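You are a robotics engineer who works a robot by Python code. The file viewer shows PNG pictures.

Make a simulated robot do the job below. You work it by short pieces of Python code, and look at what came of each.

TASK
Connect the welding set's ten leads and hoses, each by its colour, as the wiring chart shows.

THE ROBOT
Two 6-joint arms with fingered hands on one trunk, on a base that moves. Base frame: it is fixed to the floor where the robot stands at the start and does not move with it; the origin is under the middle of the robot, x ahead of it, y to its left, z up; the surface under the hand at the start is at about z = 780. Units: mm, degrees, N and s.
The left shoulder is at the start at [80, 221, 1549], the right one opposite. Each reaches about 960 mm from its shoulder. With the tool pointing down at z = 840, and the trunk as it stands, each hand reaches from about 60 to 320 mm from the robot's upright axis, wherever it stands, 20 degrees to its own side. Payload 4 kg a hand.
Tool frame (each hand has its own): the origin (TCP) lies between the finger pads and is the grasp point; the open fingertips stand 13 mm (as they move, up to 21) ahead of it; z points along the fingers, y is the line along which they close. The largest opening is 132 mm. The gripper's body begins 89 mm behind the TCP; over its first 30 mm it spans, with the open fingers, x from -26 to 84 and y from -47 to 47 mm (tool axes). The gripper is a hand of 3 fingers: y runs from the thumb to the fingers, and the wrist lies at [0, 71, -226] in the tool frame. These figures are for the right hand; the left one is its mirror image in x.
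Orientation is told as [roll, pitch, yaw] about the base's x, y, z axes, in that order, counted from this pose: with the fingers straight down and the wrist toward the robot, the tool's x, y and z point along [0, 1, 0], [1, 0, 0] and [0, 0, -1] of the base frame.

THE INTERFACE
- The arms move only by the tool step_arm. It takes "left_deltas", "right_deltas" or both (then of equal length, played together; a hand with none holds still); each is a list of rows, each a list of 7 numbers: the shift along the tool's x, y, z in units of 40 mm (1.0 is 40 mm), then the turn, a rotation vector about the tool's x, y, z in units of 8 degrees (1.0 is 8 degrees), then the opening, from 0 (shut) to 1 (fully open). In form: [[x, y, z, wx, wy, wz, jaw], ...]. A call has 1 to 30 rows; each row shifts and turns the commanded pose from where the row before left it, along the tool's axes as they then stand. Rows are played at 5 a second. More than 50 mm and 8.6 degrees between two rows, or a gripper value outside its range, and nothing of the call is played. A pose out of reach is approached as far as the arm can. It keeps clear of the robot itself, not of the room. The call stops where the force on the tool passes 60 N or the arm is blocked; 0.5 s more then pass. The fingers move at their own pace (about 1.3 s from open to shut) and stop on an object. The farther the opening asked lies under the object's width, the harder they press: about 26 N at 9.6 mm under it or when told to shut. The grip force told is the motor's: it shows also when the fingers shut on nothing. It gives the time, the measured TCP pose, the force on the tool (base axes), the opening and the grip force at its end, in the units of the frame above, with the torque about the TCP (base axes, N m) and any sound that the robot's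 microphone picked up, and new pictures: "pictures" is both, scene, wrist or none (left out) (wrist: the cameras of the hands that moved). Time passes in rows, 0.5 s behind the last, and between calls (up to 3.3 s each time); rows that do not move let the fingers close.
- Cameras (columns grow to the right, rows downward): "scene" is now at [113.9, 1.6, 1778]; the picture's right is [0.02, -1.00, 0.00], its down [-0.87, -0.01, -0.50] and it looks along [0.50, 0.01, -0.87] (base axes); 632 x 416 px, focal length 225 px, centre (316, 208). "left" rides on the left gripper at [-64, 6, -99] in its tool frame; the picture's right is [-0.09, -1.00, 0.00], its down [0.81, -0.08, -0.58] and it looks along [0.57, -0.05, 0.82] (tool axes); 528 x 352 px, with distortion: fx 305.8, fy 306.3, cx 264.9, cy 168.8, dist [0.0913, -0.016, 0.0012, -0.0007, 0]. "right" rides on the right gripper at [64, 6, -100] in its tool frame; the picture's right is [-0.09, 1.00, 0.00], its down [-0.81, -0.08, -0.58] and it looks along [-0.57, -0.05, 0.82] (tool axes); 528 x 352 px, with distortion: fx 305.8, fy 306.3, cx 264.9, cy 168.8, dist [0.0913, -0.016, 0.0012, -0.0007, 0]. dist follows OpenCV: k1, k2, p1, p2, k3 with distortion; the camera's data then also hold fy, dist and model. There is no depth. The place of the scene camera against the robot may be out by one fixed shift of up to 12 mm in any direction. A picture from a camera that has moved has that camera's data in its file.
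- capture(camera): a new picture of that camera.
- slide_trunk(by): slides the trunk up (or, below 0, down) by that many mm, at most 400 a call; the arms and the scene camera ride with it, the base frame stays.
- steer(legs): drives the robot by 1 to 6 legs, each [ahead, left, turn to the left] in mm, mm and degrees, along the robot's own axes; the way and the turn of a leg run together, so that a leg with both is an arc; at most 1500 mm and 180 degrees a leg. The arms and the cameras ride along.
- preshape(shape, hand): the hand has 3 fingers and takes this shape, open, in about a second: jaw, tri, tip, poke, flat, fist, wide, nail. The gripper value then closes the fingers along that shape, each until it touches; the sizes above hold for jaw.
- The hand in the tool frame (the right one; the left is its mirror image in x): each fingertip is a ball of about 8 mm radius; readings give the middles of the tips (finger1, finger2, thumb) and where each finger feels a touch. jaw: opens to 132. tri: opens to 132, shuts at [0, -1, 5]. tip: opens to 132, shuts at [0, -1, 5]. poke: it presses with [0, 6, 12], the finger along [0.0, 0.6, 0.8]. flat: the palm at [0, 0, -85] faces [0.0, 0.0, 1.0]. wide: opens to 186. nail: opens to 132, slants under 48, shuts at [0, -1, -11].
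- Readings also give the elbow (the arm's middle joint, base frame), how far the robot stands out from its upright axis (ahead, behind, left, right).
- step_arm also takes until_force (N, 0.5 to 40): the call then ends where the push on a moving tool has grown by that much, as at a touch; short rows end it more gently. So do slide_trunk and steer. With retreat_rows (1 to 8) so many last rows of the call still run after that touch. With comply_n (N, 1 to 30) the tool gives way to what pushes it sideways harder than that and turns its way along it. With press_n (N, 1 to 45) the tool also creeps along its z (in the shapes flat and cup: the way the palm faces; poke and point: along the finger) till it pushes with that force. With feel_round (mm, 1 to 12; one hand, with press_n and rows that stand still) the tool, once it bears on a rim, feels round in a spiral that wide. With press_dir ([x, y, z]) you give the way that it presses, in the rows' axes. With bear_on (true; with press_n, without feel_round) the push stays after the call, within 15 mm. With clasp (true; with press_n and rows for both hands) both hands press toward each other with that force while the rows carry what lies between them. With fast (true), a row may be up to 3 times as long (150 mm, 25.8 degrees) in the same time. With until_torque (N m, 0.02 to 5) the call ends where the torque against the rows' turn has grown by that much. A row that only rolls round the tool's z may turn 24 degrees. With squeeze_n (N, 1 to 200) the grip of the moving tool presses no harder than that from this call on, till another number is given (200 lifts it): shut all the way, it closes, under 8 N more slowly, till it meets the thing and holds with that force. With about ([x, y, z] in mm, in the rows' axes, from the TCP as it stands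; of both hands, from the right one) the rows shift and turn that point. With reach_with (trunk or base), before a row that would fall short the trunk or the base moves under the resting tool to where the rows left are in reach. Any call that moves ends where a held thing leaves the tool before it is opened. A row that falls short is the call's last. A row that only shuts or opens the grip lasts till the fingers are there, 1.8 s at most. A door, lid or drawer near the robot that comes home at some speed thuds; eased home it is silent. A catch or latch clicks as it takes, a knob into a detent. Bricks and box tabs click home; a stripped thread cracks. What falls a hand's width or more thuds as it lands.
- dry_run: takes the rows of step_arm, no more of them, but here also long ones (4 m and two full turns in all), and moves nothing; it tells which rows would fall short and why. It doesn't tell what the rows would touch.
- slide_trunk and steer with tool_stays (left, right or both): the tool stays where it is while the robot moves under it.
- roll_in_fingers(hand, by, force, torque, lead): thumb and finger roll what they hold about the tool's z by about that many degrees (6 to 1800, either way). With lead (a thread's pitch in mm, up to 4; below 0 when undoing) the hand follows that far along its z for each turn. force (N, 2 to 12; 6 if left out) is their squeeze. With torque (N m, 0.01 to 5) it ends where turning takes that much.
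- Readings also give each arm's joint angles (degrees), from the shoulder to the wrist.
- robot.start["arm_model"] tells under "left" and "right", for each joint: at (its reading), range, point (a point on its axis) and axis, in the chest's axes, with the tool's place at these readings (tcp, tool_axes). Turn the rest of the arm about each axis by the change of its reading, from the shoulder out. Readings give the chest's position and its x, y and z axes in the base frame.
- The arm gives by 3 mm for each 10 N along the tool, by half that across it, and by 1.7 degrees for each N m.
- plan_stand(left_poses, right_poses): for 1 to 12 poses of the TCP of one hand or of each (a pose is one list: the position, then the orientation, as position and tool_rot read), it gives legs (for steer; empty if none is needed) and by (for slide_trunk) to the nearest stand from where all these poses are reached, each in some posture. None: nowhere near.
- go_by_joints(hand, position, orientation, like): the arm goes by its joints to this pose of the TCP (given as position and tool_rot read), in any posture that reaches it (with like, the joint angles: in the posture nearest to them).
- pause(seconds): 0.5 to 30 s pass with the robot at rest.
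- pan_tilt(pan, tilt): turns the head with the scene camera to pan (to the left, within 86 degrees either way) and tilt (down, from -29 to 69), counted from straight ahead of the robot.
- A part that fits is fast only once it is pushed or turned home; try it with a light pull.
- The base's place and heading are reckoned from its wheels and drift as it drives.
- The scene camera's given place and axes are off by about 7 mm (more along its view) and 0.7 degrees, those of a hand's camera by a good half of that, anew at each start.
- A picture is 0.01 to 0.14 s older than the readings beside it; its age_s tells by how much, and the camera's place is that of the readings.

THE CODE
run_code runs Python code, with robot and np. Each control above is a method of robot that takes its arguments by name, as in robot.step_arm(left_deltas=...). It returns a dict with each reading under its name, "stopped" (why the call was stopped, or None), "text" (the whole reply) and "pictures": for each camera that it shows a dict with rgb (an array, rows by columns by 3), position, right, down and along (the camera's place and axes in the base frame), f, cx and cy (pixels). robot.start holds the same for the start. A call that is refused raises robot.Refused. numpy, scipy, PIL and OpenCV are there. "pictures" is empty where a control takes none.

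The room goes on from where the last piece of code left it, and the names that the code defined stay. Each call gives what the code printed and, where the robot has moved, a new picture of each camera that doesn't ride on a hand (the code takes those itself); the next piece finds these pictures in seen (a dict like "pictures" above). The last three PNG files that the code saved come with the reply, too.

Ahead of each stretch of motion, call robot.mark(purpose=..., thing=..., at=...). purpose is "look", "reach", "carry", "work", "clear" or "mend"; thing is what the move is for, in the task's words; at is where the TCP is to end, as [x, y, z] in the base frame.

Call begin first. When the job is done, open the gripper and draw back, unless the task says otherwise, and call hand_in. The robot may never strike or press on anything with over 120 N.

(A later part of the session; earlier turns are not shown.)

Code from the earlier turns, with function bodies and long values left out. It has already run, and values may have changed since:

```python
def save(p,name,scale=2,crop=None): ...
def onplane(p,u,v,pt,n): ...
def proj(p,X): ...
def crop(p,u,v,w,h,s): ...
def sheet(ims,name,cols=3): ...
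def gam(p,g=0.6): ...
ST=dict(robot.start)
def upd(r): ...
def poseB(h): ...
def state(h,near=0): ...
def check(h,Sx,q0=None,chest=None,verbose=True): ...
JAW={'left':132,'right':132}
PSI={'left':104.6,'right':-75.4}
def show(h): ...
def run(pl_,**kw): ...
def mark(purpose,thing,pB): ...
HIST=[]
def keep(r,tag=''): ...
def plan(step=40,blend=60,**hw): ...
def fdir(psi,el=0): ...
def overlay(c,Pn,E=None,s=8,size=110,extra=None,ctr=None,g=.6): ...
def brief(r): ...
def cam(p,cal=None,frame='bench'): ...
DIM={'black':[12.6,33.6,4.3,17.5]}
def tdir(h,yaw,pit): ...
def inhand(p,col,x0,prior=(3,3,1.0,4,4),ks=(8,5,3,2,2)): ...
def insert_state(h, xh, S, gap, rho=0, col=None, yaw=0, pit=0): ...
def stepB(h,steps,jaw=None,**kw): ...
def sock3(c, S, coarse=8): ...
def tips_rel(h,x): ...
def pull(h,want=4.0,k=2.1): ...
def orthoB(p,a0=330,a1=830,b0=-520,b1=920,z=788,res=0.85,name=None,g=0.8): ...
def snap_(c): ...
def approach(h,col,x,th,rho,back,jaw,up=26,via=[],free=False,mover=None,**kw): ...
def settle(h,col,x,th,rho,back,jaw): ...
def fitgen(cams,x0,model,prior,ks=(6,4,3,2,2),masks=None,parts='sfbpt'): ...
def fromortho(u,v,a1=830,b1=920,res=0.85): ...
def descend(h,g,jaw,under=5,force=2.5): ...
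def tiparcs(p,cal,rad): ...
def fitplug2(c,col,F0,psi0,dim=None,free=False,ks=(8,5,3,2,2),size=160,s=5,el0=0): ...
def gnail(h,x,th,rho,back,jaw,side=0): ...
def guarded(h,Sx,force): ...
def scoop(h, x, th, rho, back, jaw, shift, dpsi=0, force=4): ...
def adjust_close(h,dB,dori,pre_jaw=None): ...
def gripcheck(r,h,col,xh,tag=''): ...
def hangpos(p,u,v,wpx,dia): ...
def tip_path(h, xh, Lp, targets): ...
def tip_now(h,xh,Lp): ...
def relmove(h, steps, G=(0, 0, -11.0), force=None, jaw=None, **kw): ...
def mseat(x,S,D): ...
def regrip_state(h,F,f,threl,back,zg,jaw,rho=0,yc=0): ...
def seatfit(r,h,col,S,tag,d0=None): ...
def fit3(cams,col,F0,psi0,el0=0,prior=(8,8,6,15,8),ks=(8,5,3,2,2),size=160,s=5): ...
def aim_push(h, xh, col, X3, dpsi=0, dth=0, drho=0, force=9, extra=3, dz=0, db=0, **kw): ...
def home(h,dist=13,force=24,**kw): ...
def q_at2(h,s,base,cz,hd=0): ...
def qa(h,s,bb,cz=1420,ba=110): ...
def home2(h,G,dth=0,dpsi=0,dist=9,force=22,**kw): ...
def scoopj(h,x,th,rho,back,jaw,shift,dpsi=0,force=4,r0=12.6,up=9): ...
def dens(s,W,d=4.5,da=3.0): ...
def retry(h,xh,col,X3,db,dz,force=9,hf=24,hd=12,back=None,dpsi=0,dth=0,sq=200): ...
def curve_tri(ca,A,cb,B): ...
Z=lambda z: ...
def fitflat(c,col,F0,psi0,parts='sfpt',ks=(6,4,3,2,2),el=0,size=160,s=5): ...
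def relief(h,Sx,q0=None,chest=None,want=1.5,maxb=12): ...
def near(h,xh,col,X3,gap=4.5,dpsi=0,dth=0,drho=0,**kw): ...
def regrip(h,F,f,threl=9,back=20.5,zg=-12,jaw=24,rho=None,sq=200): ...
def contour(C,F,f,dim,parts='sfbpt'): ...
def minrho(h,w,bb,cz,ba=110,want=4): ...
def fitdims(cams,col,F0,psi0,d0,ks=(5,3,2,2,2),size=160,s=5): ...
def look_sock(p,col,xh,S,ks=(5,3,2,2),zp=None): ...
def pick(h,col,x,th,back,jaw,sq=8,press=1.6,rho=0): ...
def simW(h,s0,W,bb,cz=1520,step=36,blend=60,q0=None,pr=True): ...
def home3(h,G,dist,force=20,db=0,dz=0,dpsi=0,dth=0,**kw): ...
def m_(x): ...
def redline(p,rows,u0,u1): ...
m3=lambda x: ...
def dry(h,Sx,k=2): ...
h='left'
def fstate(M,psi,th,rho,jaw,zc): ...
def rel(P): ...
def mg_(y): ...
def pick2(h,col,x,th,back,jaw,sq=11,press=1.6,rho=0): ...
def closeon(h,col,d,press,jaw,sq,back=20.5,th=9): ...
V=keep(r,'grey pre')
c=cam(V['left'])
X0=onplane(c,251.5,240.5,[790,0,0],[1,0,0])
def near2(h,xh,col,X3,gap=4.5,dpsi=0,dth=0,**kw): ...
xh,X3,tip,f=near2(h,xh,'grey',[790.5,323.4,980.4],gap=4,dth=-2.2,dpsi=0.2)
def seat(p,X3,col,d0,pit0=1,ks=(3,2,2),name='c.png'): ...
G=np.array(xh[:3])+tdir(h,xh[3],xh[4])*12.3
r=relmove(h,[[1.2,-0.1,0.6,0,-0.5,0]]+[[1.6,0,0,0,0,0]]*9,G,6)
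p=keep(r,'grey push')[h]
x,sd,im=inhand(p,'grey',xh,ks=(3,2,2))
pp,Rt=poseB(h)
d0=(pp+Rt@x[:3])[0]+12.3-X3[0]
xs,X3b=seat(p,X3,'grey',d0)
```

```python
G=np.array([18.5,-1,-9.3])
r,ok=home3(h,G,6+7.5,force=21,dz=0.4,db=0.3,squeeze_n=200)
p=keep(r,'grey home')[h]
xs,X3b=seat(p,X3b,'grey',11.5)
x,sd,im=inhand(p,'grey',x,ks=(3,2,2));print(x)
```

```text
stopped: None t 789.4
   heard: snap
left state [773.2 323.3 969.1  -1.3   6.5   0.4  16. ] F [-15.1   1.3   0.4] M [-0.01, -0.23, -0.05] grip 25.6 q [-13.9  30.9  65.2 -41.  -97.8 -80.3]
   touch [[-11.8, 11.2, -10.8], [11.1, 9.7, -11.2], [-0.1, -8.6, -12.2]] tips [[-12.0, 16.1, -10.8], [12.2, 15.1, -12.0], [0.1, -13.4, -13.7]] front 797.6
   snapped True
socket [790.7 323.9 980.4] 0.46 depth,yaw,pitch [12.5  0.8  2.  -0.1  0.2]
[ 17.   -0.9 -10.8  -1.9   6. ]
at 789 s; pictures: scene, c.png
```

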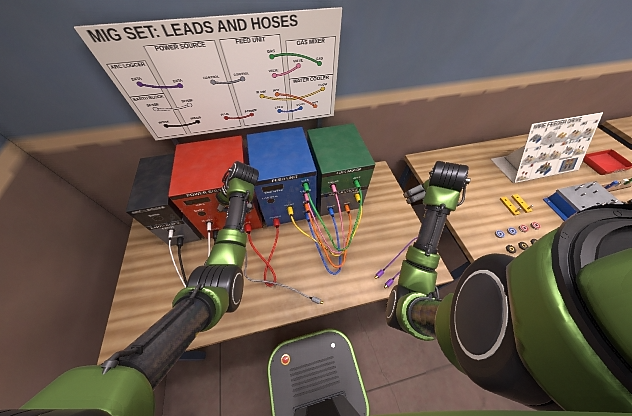

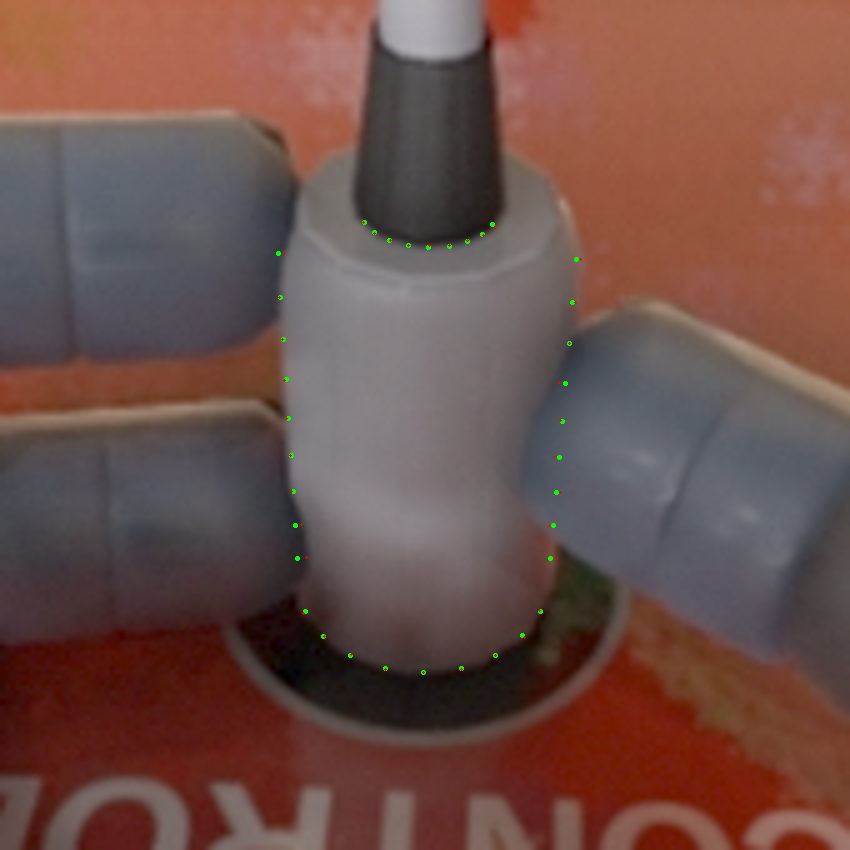

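```python
mark('work','light pull on the grey plug',state(h))
r=pull(h,4.2,2.05);p=keep(r,'grey pull')[h]
xs,X3b=seat(p,X3b,'grey',12.4)
ps=snap_('scene');orthoB(ps,name='o.png',a0=330,a1=630,b0=-60,b1=380,res=0.45)
```

```text
stopped: None t 791.3
left state [773.7 323.4 970.5  -1.3   6.7   0.3  15.5] F [ 4.6  0.1 -0.3] M [-0.02, 0.06, -0.01] grip 25.7 q [-14.   30.   67.1 -41.2 -98.3 -80.7]
   touch [[-11.7, 10.6, -9.7], [11.4, 8.4, -10.5], [0.4, -9.0, -11.7]]
   pull 4.6 N; moved 0.5
socket [790.7 323.7 980.3] 0.46 depth,yaw,pitch [12.8  0.7  1.3 -0.1  0.2]
at 791 s; pictures: scene, c.png, o.png
```

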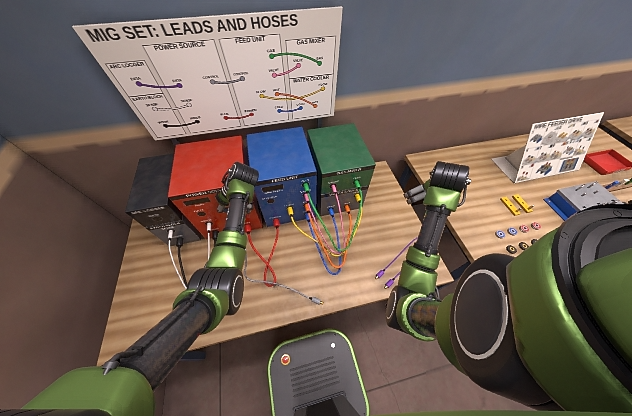

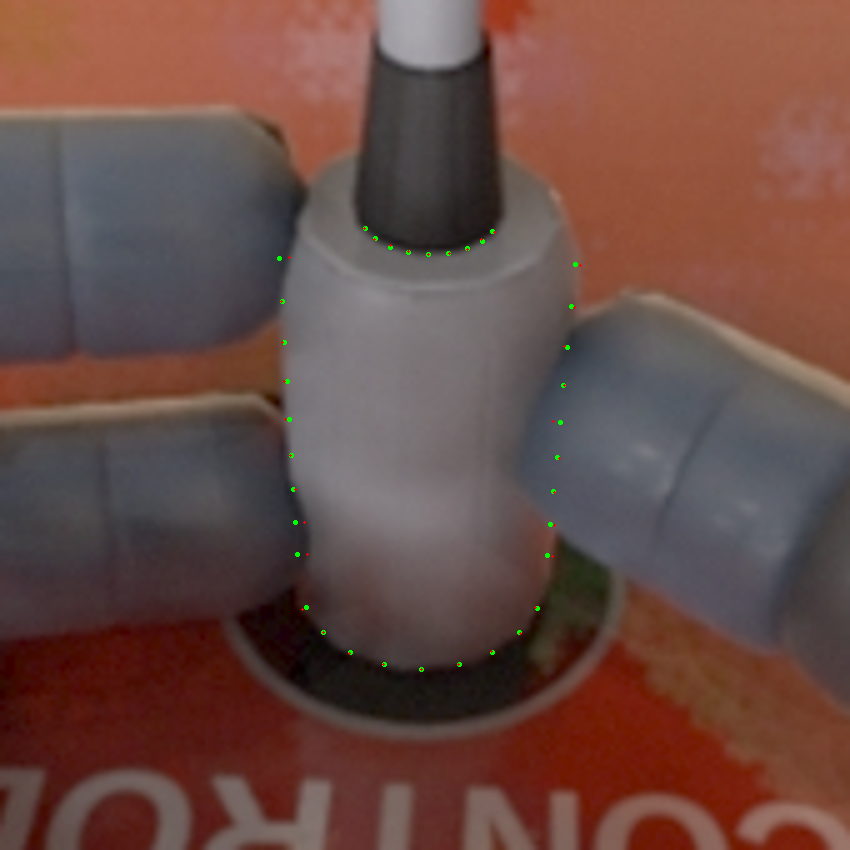

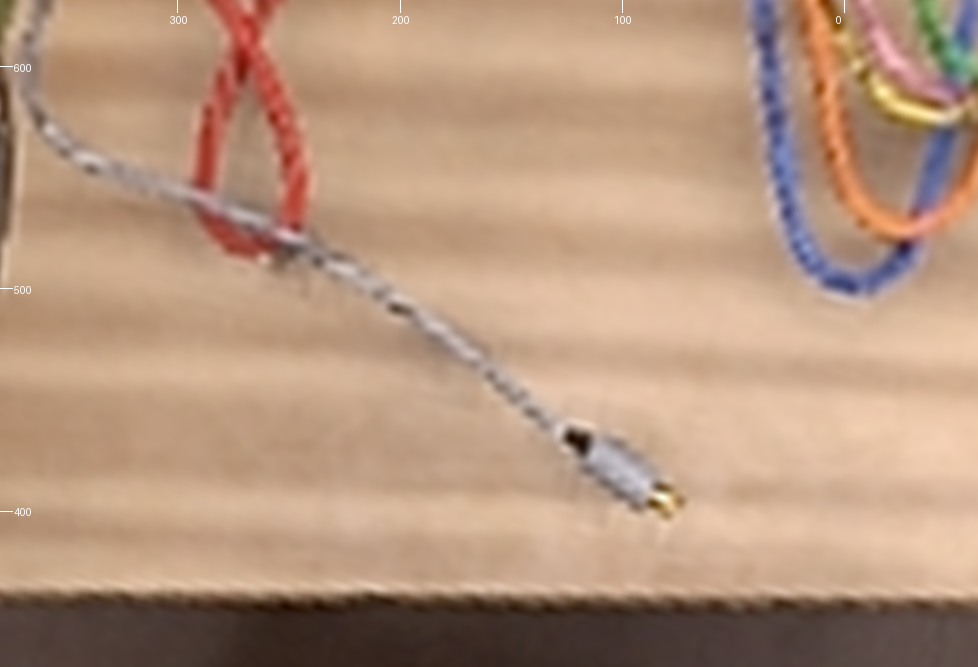

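```python
x=np.array([404,85,789.5,-127]);g=gnail(h,x,9,0,20,30);g2=g.copy();g2[2]+=32
mark('clear','grey plug in the power source',[700,265,1015])
r=stepB(h,[[1.5,0,0]],jaw=30,pictures='none')
s=state(h,0)
W=[[s[0]-8,s[1],s[2]+36,-1,10,0,30],[690,255,1015,-22,13,0,30],[540,150,930,-80,12,0,30],[430,108,850,-120,9,0,30],g2]
pl_=plan(42,40,left=W);check(h,pl_[h][0]);dry(h,pl_[h][0])
mark('reach','free grey plug',g)
r=run(pl_,pictures='wrist')
p=keep(r,'grey2 above')[h];save(p,'l.png',2);c=cam(p)
x,im=fitflat(c,'grey',x[:2],x[3],ks=(12,8,5,3,2,2),size=150);print(x);im.save('z.png');tips_rel(h,x)
```

```text
stopped: None t 792.2
left state [772.5 323.2 970.2  -1.3   6.7   0.3  25.8] F [0.5 0.3 0.4] M [-0.0, -0.02, -0.01] grip 0.0 q [-14.   30.1  67.  -41.1 -98.3 -80.7]
   touch None
left rows 20 ik err 0.0 min margin 8.0 at 19 [ -49.1  -12.6   94.1   -1.3  -40.7 -164. ] end [ -49.1  -12.6   94.1   -1.3  -40.7 -164. ] clear [  0.6  10.5  72.2  -0.3  48.2 322.3 187.8]
every row is in reach
stopped: None t 796.9
left state [ 415.3   98.4  812.2 -126.8    9.3    0.1   30.8] F [-0.4 -0.3  0.4] M [-0.03, 0.01, 0.03] grip 0.1 q [ -49.6  -12.9   94.6   -1.9  -40.7 -163. ]
[ 403.2   83.   789.5 -125.7]
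   along -33.3 side -21.5 up 31.4
   along -10.1 side -22.2 up 35.4
   along -21.2 side 26.2 up 33.8
at 797 s; pictures: scene, l.png, z.png
```

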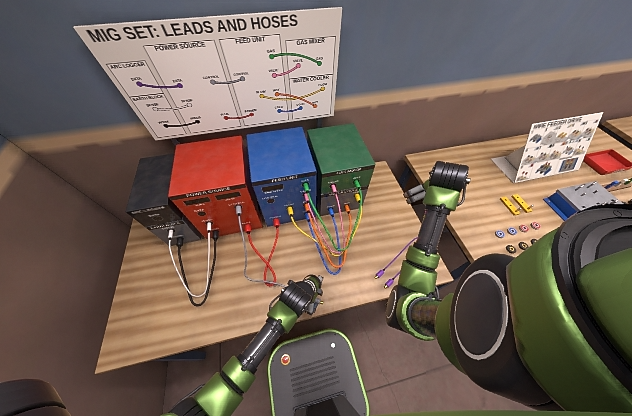

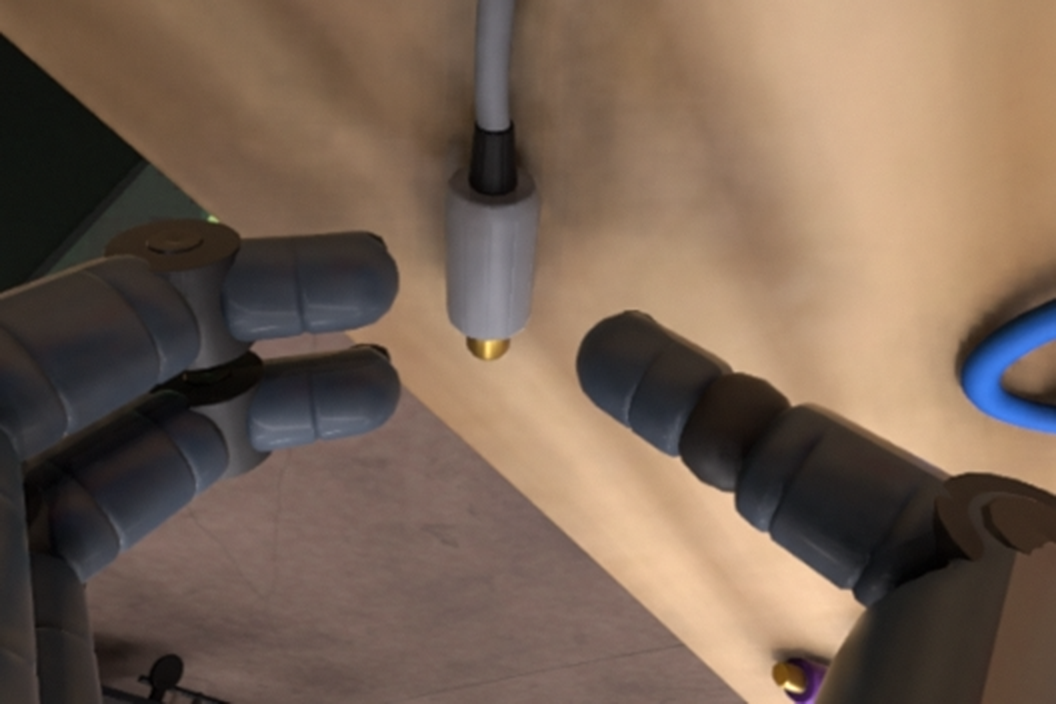

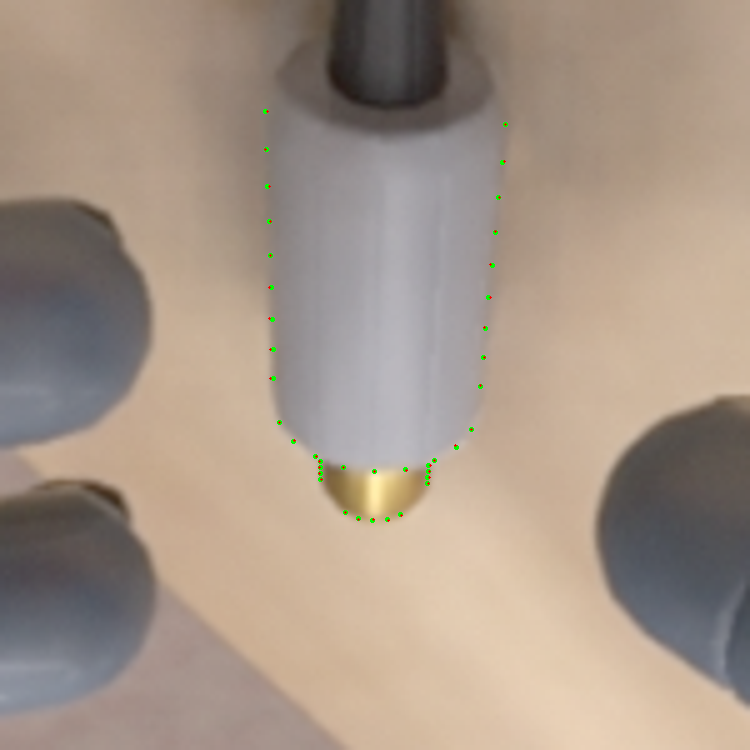

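```python
def pick3(h,col,x,th,back,jaw,sq=11,press=1.2,rho=0):
    r=descend(h,gnail(h,np.array(x[:4],float),th,rho,back,jaw),jaw,force=3)
    c=cam(keep(r,'at '+col)[h]);x2,im2=fitflat(c,col,x[:2],x[3],size=150);print(x2);tips_rel(h,x2)
    p,Rt=poseB(h);T=np.array([p+Rt@np.array(t) for t in ST[h+'_fingertips']]);print('tip heights',T[:,2])
    if T[:,2].min()>792 or T[2,2]>795.5 or abs(x2[3]-x[3])>8:
        sheet([im2],'z.png',1);save(HIST[-1],h[0]+'.png',2);return None
    gc=(T[0]+T[1])/4+T[2]/2;d=(x2[:3]-back*fdir(x2[3])-gc)*[1,1,0];d=d*min(1,4/np.linalg.norm(d))
    r=relmove(h,[[d[0],d[1],-press,0,0,0,jaw-3]]+[[0,0,0,0,0,0,0]]*3,G=(0,0,-11),squeeze_n=sq);PSI[h]=state(h,PSI[h])[3]
    sg=1 if h=='left' else -1
    p=keep(r,col+' closed')[h];xh,sd,im=inhand(p,col,[sg*(back-1.5),0,-9.5,0,th-1.5],prior=(4,4,3,5,4),ks=(3,2,2))
    print('inhand',xh,ST[h+'_fingertips']);sheet([im2,im],'z2.png',2);return xh
xh=pick3(h,'grey',x,9,21.5,30)
```

```text
left rows 12 ik err 0.0 min margin 8.1 at 0 [ -48.8  -12.3   93.    -1.2  -39.8 -163.9] end [ -49.2  -10.8   86.    -3.   -34.5 -161.5] clear [328.4 343.3 307.  354.8 355.1 552.4 472.1]
stopped: stopped in row 12 (left hand): the force on the tool changed by as much as was asked; the commanded pose now lies on the row's line, as far along as the tool got t 799.8
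   stopped in row 12 (left hand): the force on the tool changed by as much as was asked; the commanded pose now lies on the row's line, as far along as the tool got
left state [ 414.3   98.5  779.8 -125.9    8.6    0.1   30. ] F [-0.2  0.5  1.5] M [-0.03, -0.06, 0.04] grip 0.1 q [ -50.4  -11.4   87.5   -4.9  -35.3 -159.6]
   touch [[-16.4, 17.3, -3.0], None, [-4.1, -23.1, -0.7]]
[ 402.4   82.7  789.5 -125.4]
   along -33.2 side -21.9 up -0.8
   along -10.0 side -22.5 up 2.9
   along -21.6 side 24.6 up 1.8
tip heights [788.7 792.4 791.3]
stopped: stopped in row 2 (left hand): the held thing left the tool; the commanded pose is now the measured one t 800.8
   stopped in row 2 (left hand): the held thing left the tool; the commanded pose is now the measured one
left state [ 414.4   99.3  778.3 -125.9    8.6    0.    20.5] F [ 0.6 -0.5  0.1] M [-0.0, 0.01, -0.01] grip 11.1 q [ -50.3  -11.5   87.4   -4.7  -35.1 -159.8]
   touch [[-10.1, 10.3, -13.4], [11.1, 9.9, -10.9], [-0.9, -9.7, -13.0]] tips [[-11.5, 17.3, -12.5], [11.9, 17.5, -12.3], [-0.1, -15.9, -15.0]] front 627.6
inhand [20.5  0.1 -9.5 -1.   9.8] [[-11.5, 17.3, -12.5], [11.9, 17.5, -12.3], [-0.1, -15.9, -15.0]]
at 801 s; pictures: scene, z2.png
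```

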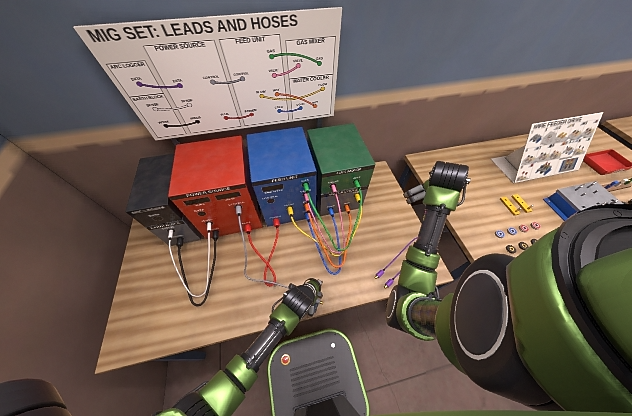

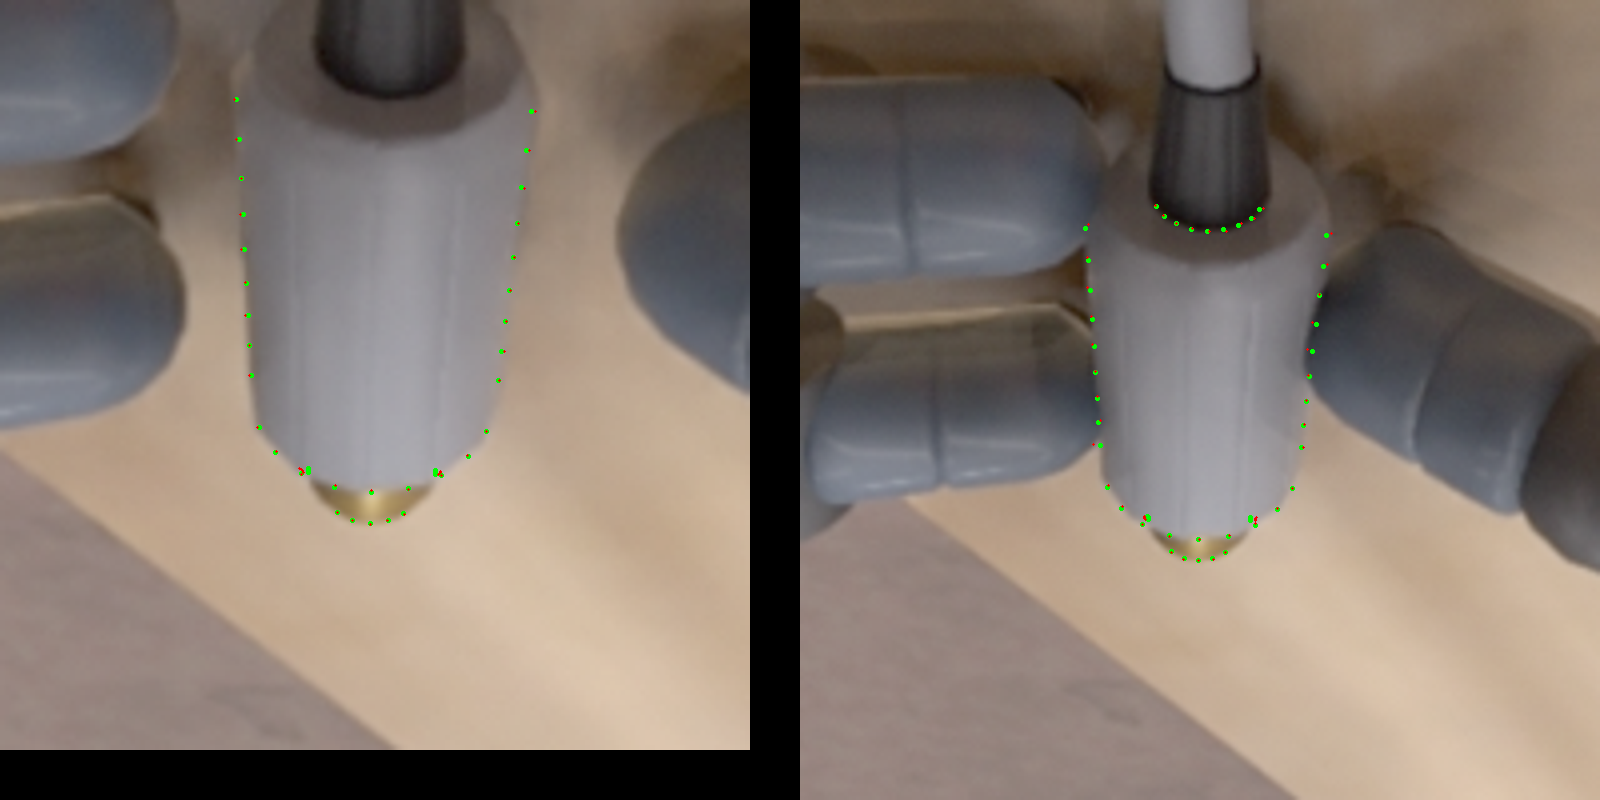

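```python
SF=np.array([787.5,192.5,980.3]);xe=xh.copy();xe[4]=7.5
gi=insert_state(h,xe,SF,12.3+16,0,pit=0.3);print(gi)
WG=[[424,101,810,-120,11,0,0],[520,110,882,-90,16,0,0],[635,150,945,-42,15,0,0],[705,186,968,-6,9,0,0],gi]
pl_=plan(34,50,left=WG);check(h,pl_[h][0]);assert dry(h,pl_[h][0]);Sx,rows=pl_[h]
mark('carry','grey control lead plug to the feed unit CONTROL socket',gi)
r=upd(robot.step_arm(left_deltas=list(rows),squeeze_n=11,pictures='both'));JAW[h]=0;PSI[h]=state(h,0)[3];brief(r);show(h)
V=keep(r,'grey2 pre');save(V['left'],'l.png',2)
xh,X3,tip,f=look_sock(V['left'],'grey',xe,SF,ks=(3,2,2))
```

```text
[740.1 192.9 968.1  -1.    7.8   0.    0. ]
left rows 23 ik err 0.0 min margin 10.8 at 21 [ -27.6   31.6   63.5  -40.2 -104.2  -68.9] end [ -27.    33.4   60.5  -39.9 -103.9  -67.7] clear [ 31.1  35.3 102.6  29.9  59.  328.5 205.4]
every row is in reach
stopped: None t 806.1
left state [741.  192.3 968.9  -1.1   8.   -0.2  18.4] F [-0.2 -0.5 -0.6] M [-0.01, -0.02, -0.01] grip 7.8 q [ -27.4   32.2   63.2  -40.1 -104.9  -68.2]
inhand [20.8 -0.1 -9.5  0.   6.8] | socket [787.5 193.9 981.7] by size [789.4 193.8 980.5] good 0.85 | tip [772.8 192.2 981.1] dir [-1.1  1.1] | miss [14.7  1.7  0.6] [16.6  1.6 -0.6]
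at 806 s; pictures: scene, l.png, z.png
```

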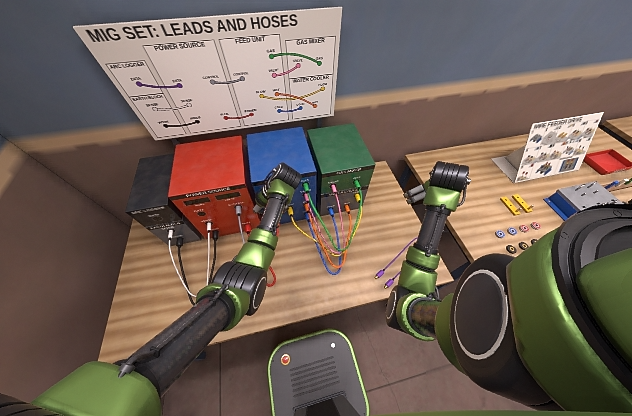

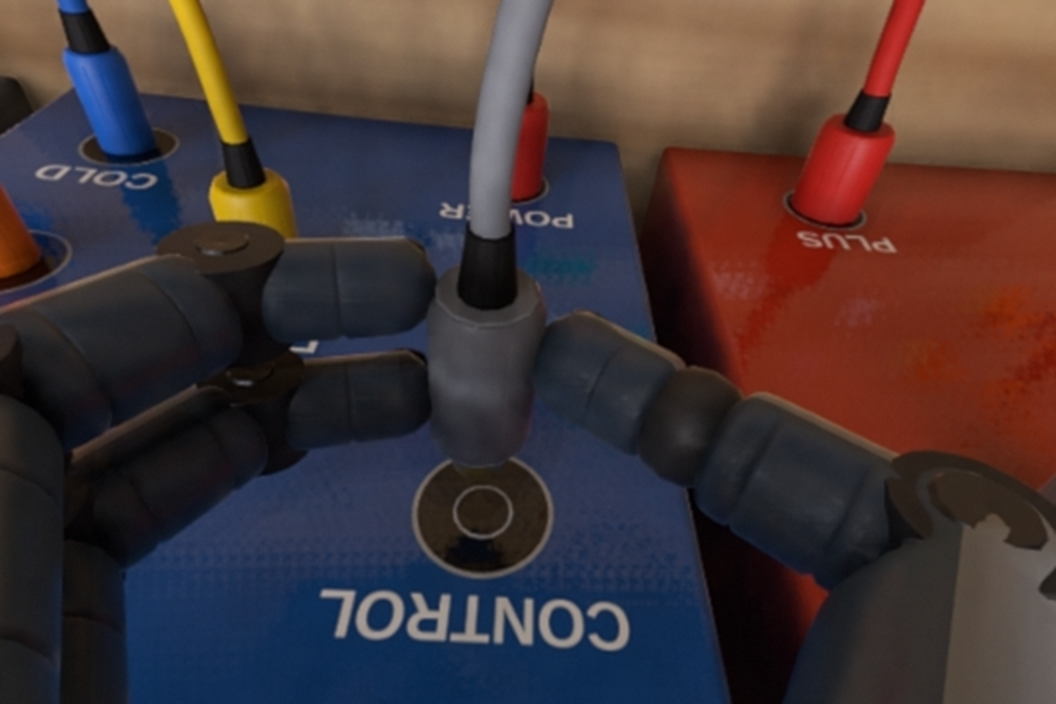

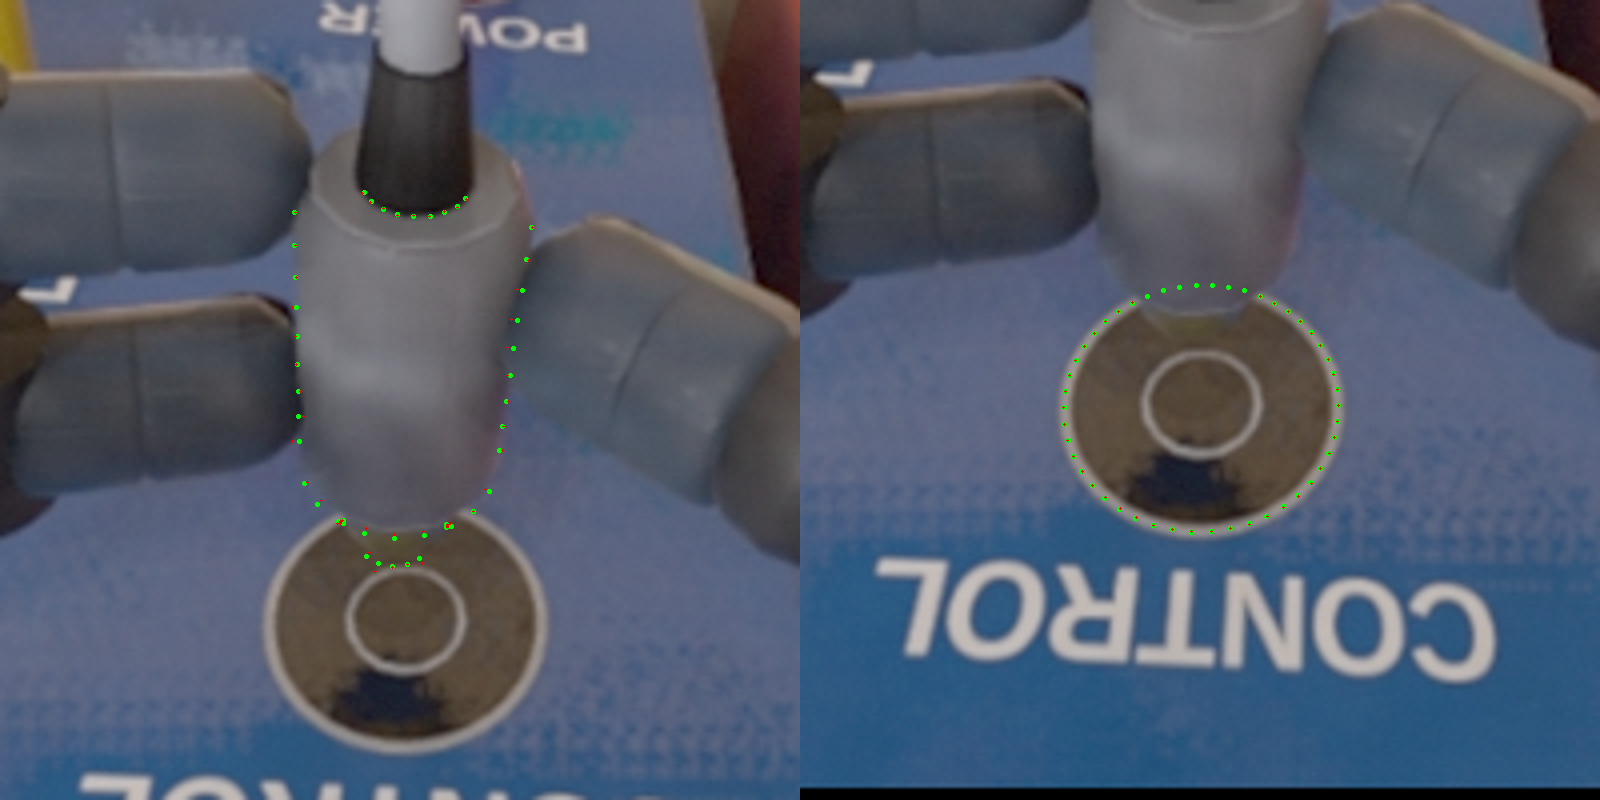

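```python
mark('work','grey plug into the feed unit CONTROL socket',X3-[20,0,12])
xh,X3,tip,f=near2(h,xh,'grey',[789.0,193.8,980.9],gap=4,dth=-0.9,dpsi=1.1)
```

```text
stopped: None t 807.0
left state [751.3 193.7 966.4   0.    6.9   0.2  18.5] F [-0.3 -0.3 -0.9] M [-0.02, -0.01, -0.01] grip 7.2 q [ -26.7   35.2   58.1  -39.7 -104.2  -67.2]
   touch [[-10.2, 9.7, -11.1], [11.5, 9.4, -10.5], [-0.6, -9.2, -11.5]] tips [[-11.9, 15.8, -11.2], [11.8, 16.2, -10.5], [-0.1, -15.9, -12.7]] front 780.6
inhand [20.5 -0.3 -9.  -0.2  7.9] | socket [789.  193.6 979.4] by size [787.6 193.6 980.3] good 0.77 | tip [783.  194.  978.7] dir [ 0.1 -0.9] | miss [ 6.  -0.4  0.7] [ 4.7 -0.3  1.6]
at 807 s; pictures: scene, z.png, c.png
```

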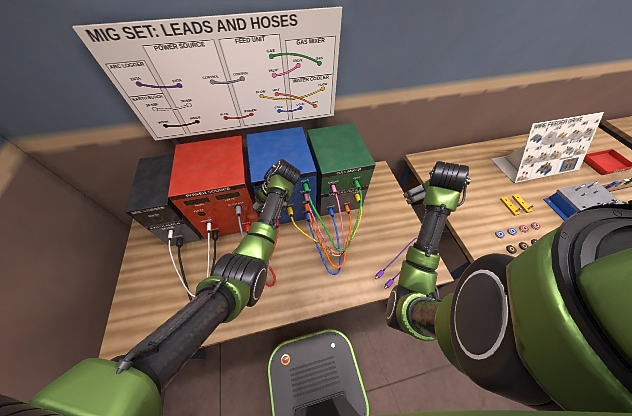

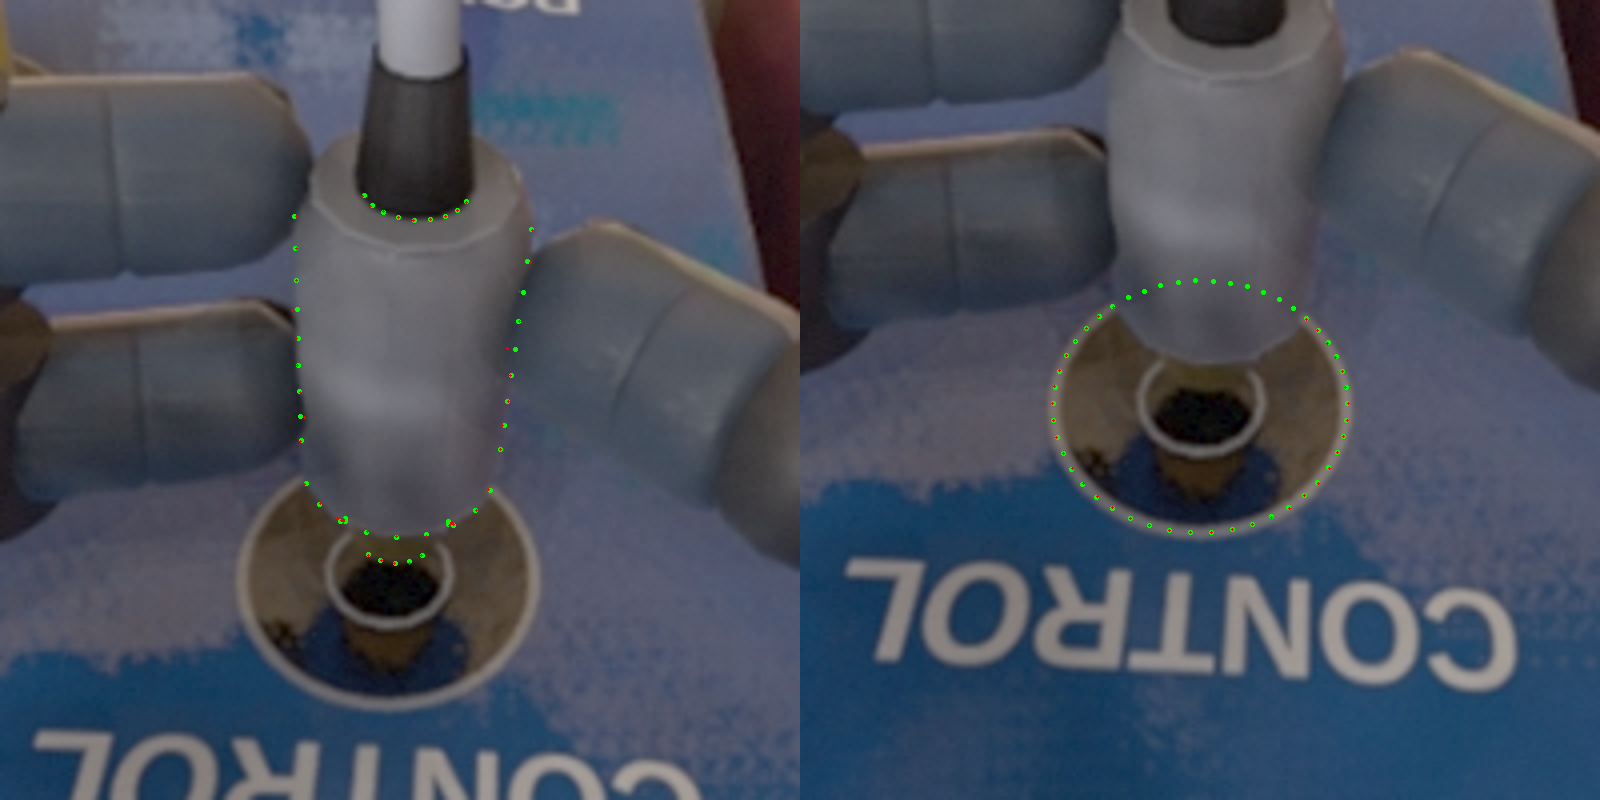

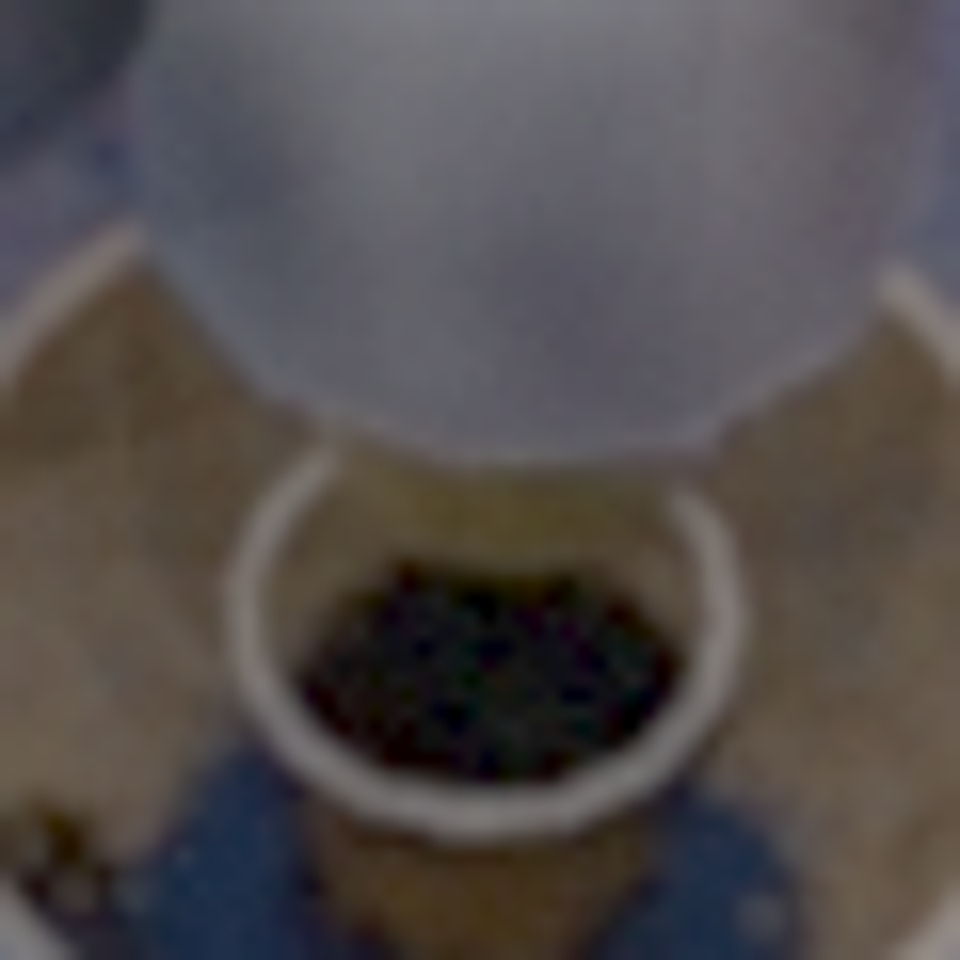

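```python
G=np.array(xh[:3])+tdir(h,xh[3],xh[4])*12.3
r=relmove(h,[[1.2,-0.4,1.3,0,0.5,0],[1.2,0,0,0,0,0]]+[[1.6,0,0,0,0,0]]*9,G,6)
p=keep(r,'grey2 push')[h]
x,sd,im=inhand(p,'grey',xh,ks=(3,2,2));print(x)
pp,Rt=poseB(h);d0=(pp+Rt@x[:3])[0]+12.3-X3[0];print('depth by hand',d0)
xs,X3b=seat(p,X3,'grey',d0)
```

```text
stopped: stopped in row 11 (left hand): the force on the tool changed by as much as was asked; the commanded pose now lies on the row's line, as far along as the tool got t 809.7
   stopped in row 11 (left hand): the force on the tool changed by as much as was asked; the commanded pose now lies on the row's line, as far along as the tool got
left state [764.4 193.3 969.    0.    7.5   0.2  17.1] F [-0.2 -0.5 -0.7] M [-0.04, -0.01, -0.01] grip 11.4 q [ -26.3   37.1   54.9  -39.7 -102.6  -66.4]
   touch [[-9.4, 10.9, -11.7], [11.4, 10.3, -9.7], [0.7, -9.1, -11.6]] tips [[-11.9, 15.8, -11.2], [11.8, 16.2, -10.5], [-0.1, -15.9, -12.7]] front 791.7
[ 18.6  -0.6 -10.1  -1.    9.3]
depth by hand 6.133450095232092
socket [789.3 193.5 980. ] 0.65 depth,yaw,pitch [ 7.2  0.5  1.8 -0.   0.2]
at 810 s; pictures: scene, c.png
```

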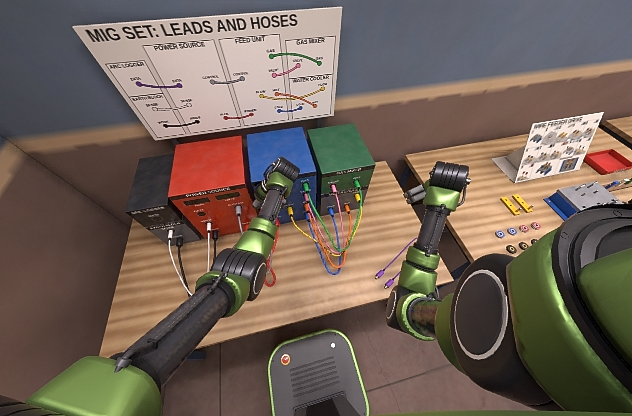

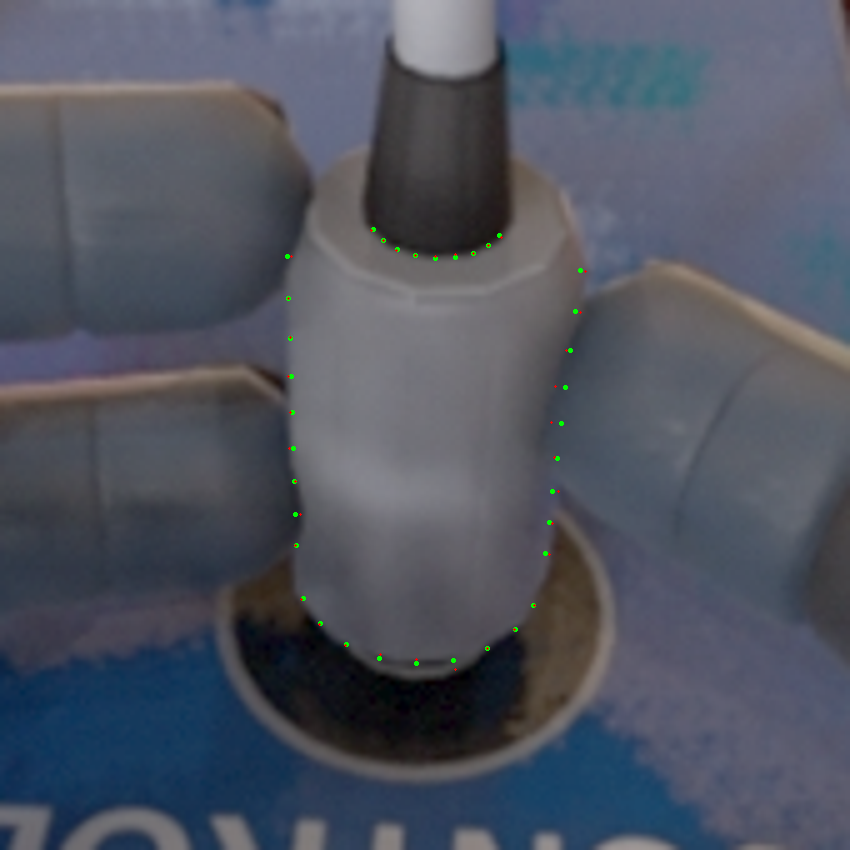

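```python
G=np.array([20,-0.5,-9.3])
r,ok=home3(h,G,13.2,force=21,dz=0.3,db=0.0,squeeze_n=200)
p=keep(r,'grey2 home')[h]
xs,X3b=seat(p,X3b,'grey',12)
if ok:
    mark('work','light pull on the grey plug',state(h))
    r=pull(h,4.2,2.05);p=keep(r,'grey2 pull')[h]
    xs,X3b=seat(p,X3b,'grey',12.4)
ps=snap_('scene');orthoB(ps,name='o.png',a0=330,a1=730,b0=-520,b1=0,res=0.5)
```

```text
stopped: None t 812.0
   heard: snap
left state [772.1 193.2 968.7  -0.1   7.3   0.3  16.8] F [-14.4   0.5   0. ] M [-0.07, -0.17, -0.04] grip 26.2 q [ -25.8   39.5   50.4  -39.5 -100.9  -65.7]
   touch [[-10.8, 10.8, -11.0], [11.4, 10.1, -10.9], [-0.2, -8.5, -12.5]] tips [[-12.8, 16.8, -11.7], [12.3, 14.2, -12.1], [0.5, -15.8, -13.5]] front 799.6
   snapped True
socket [790.2 193.6 979.7] 0.48 depth,yaw,pitch [13.2  0.7  0.8 -0.1  0.2]
stopped: None t 813.3
left state [770.1 194.4 968.9  -0.1   7.6   0.1  16.7] F [ 2.1  1.  -0.9] M [0.0, 0.03, -0.05] grip 25.6 q [ -26.    38.3   52.9  -39.6 -101.8  -66.1]
   touch [[-9.4, 10.9, -11.1], [10.9, 9.1, -10.4], [0.0, -8.3, -11.9]]
   pull 2.1 N; moved -2.1
socket [788.9 194.  979.3] 0.48 depth,yaw,pitch [13.2  0.6  0.7 -0.1  0.2]
at 813 s; pictures: scene, c.png, o.png
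```

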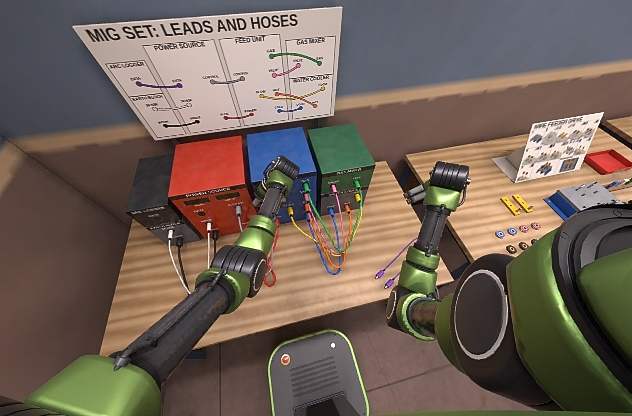

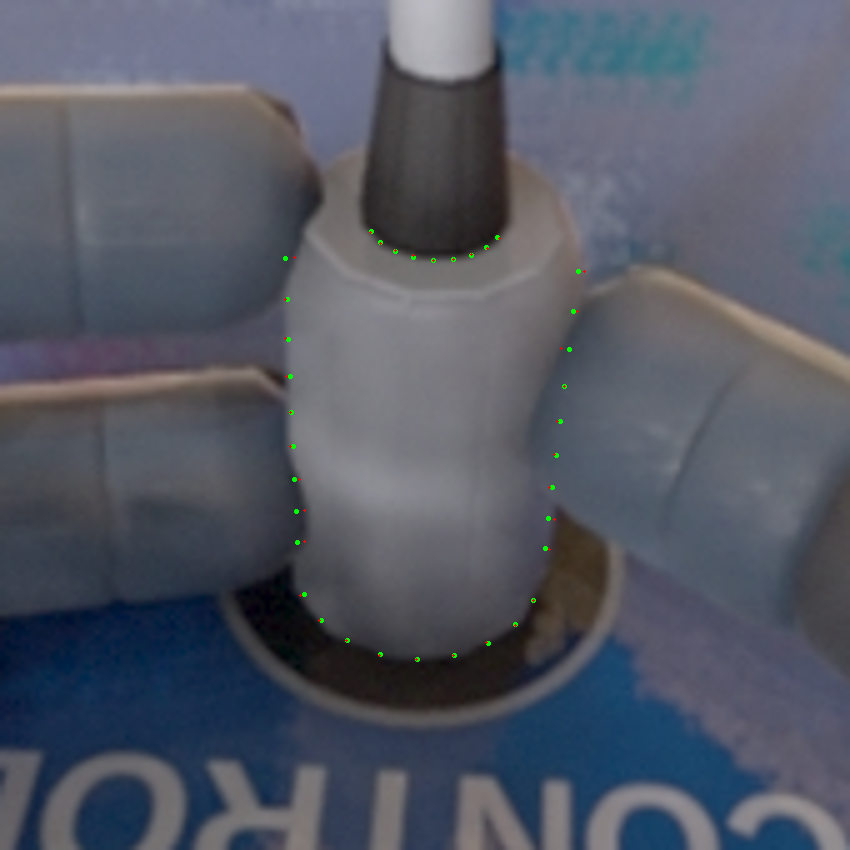

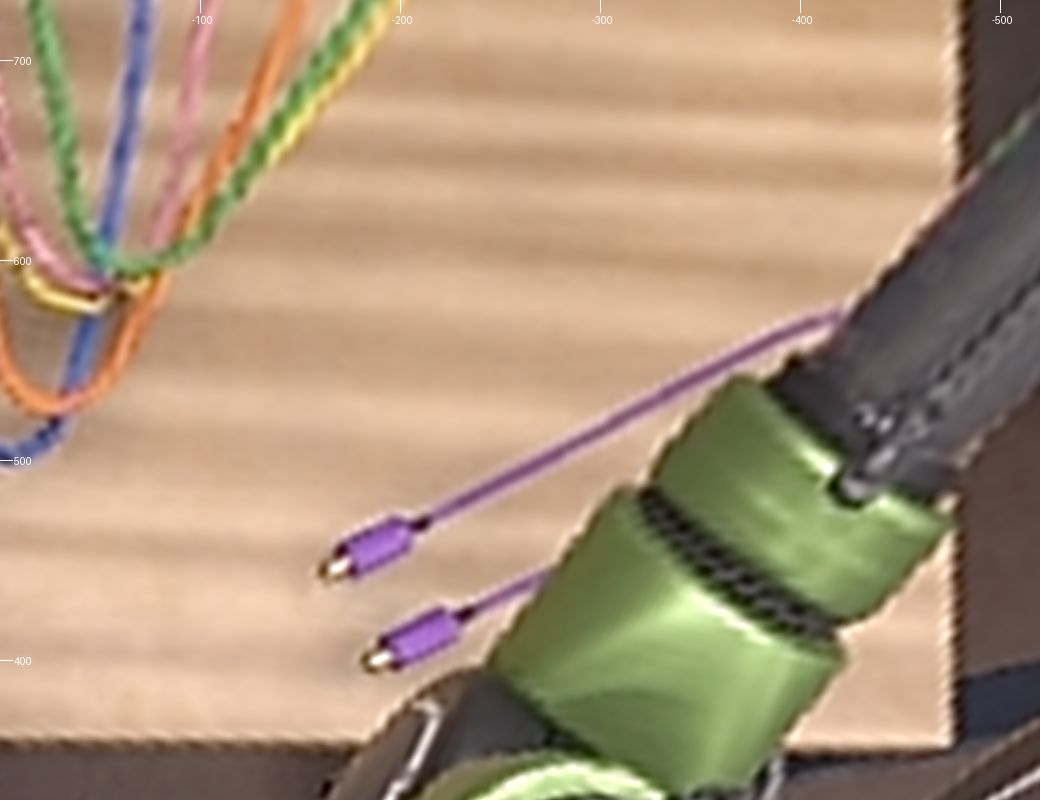

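```python
r=stepB(h,[[-1.5,0.2,-0.2],[0,0,0],[0,0,0]],pictures='wrist');p=keep(r,'grey2 pull2')[h];xs,X3b=seat(p,X3b,'grey',12.6)
bs=sorted({round(float(((np.r_[q['base'][:2],0]-q['TB'])@q['RB'])[1])) for q in HIST});print('base b so far',bs[0],bs[-1])
for bb in (-220,-260,-300):
    print(bb,qa('right',[452,-193,779,117,9,0,0],bb,1496,112),qa('right',[452,-193,850,117,9,0,0],bb,1496,112),qa('right',[610,-324,1090,10,22,0,0],bb,1496,112))
print(ST['stands out'])
```

```text
stopped: None t 814.0
left state [769.8 194.2 969.   -0.1   7.6   0.1  16.7] F [ 5.9  0.4 -1.5] M [0.0, 0.07, -0.05] grip 25.7 q [ -26.    38.1   53.4  -39.6 -101.9  -66.2]
   touch [[-9.7, 11.4, -11.0], [10.4, 9.4, -11.3], [-0.4, -9.1, -12.0]]
socket [789.  194.  979.2] 0.48 depth,yaw,pitch [13.1  1.1  0.6 -0.   0.2]
Traceback (most recent call last):
  File "code327", line 2, in <module>
    bs=sorted({round(float(((np.r_[q['base'][:2],0]-q['TB'])@q['RB'])[1])) for q in HIST});print('base b so far',bs[0],bs[-1])
                                   ~^^^^^^^^
KeyError: 'base'
at 814 s; pictures: scene, c.png
```

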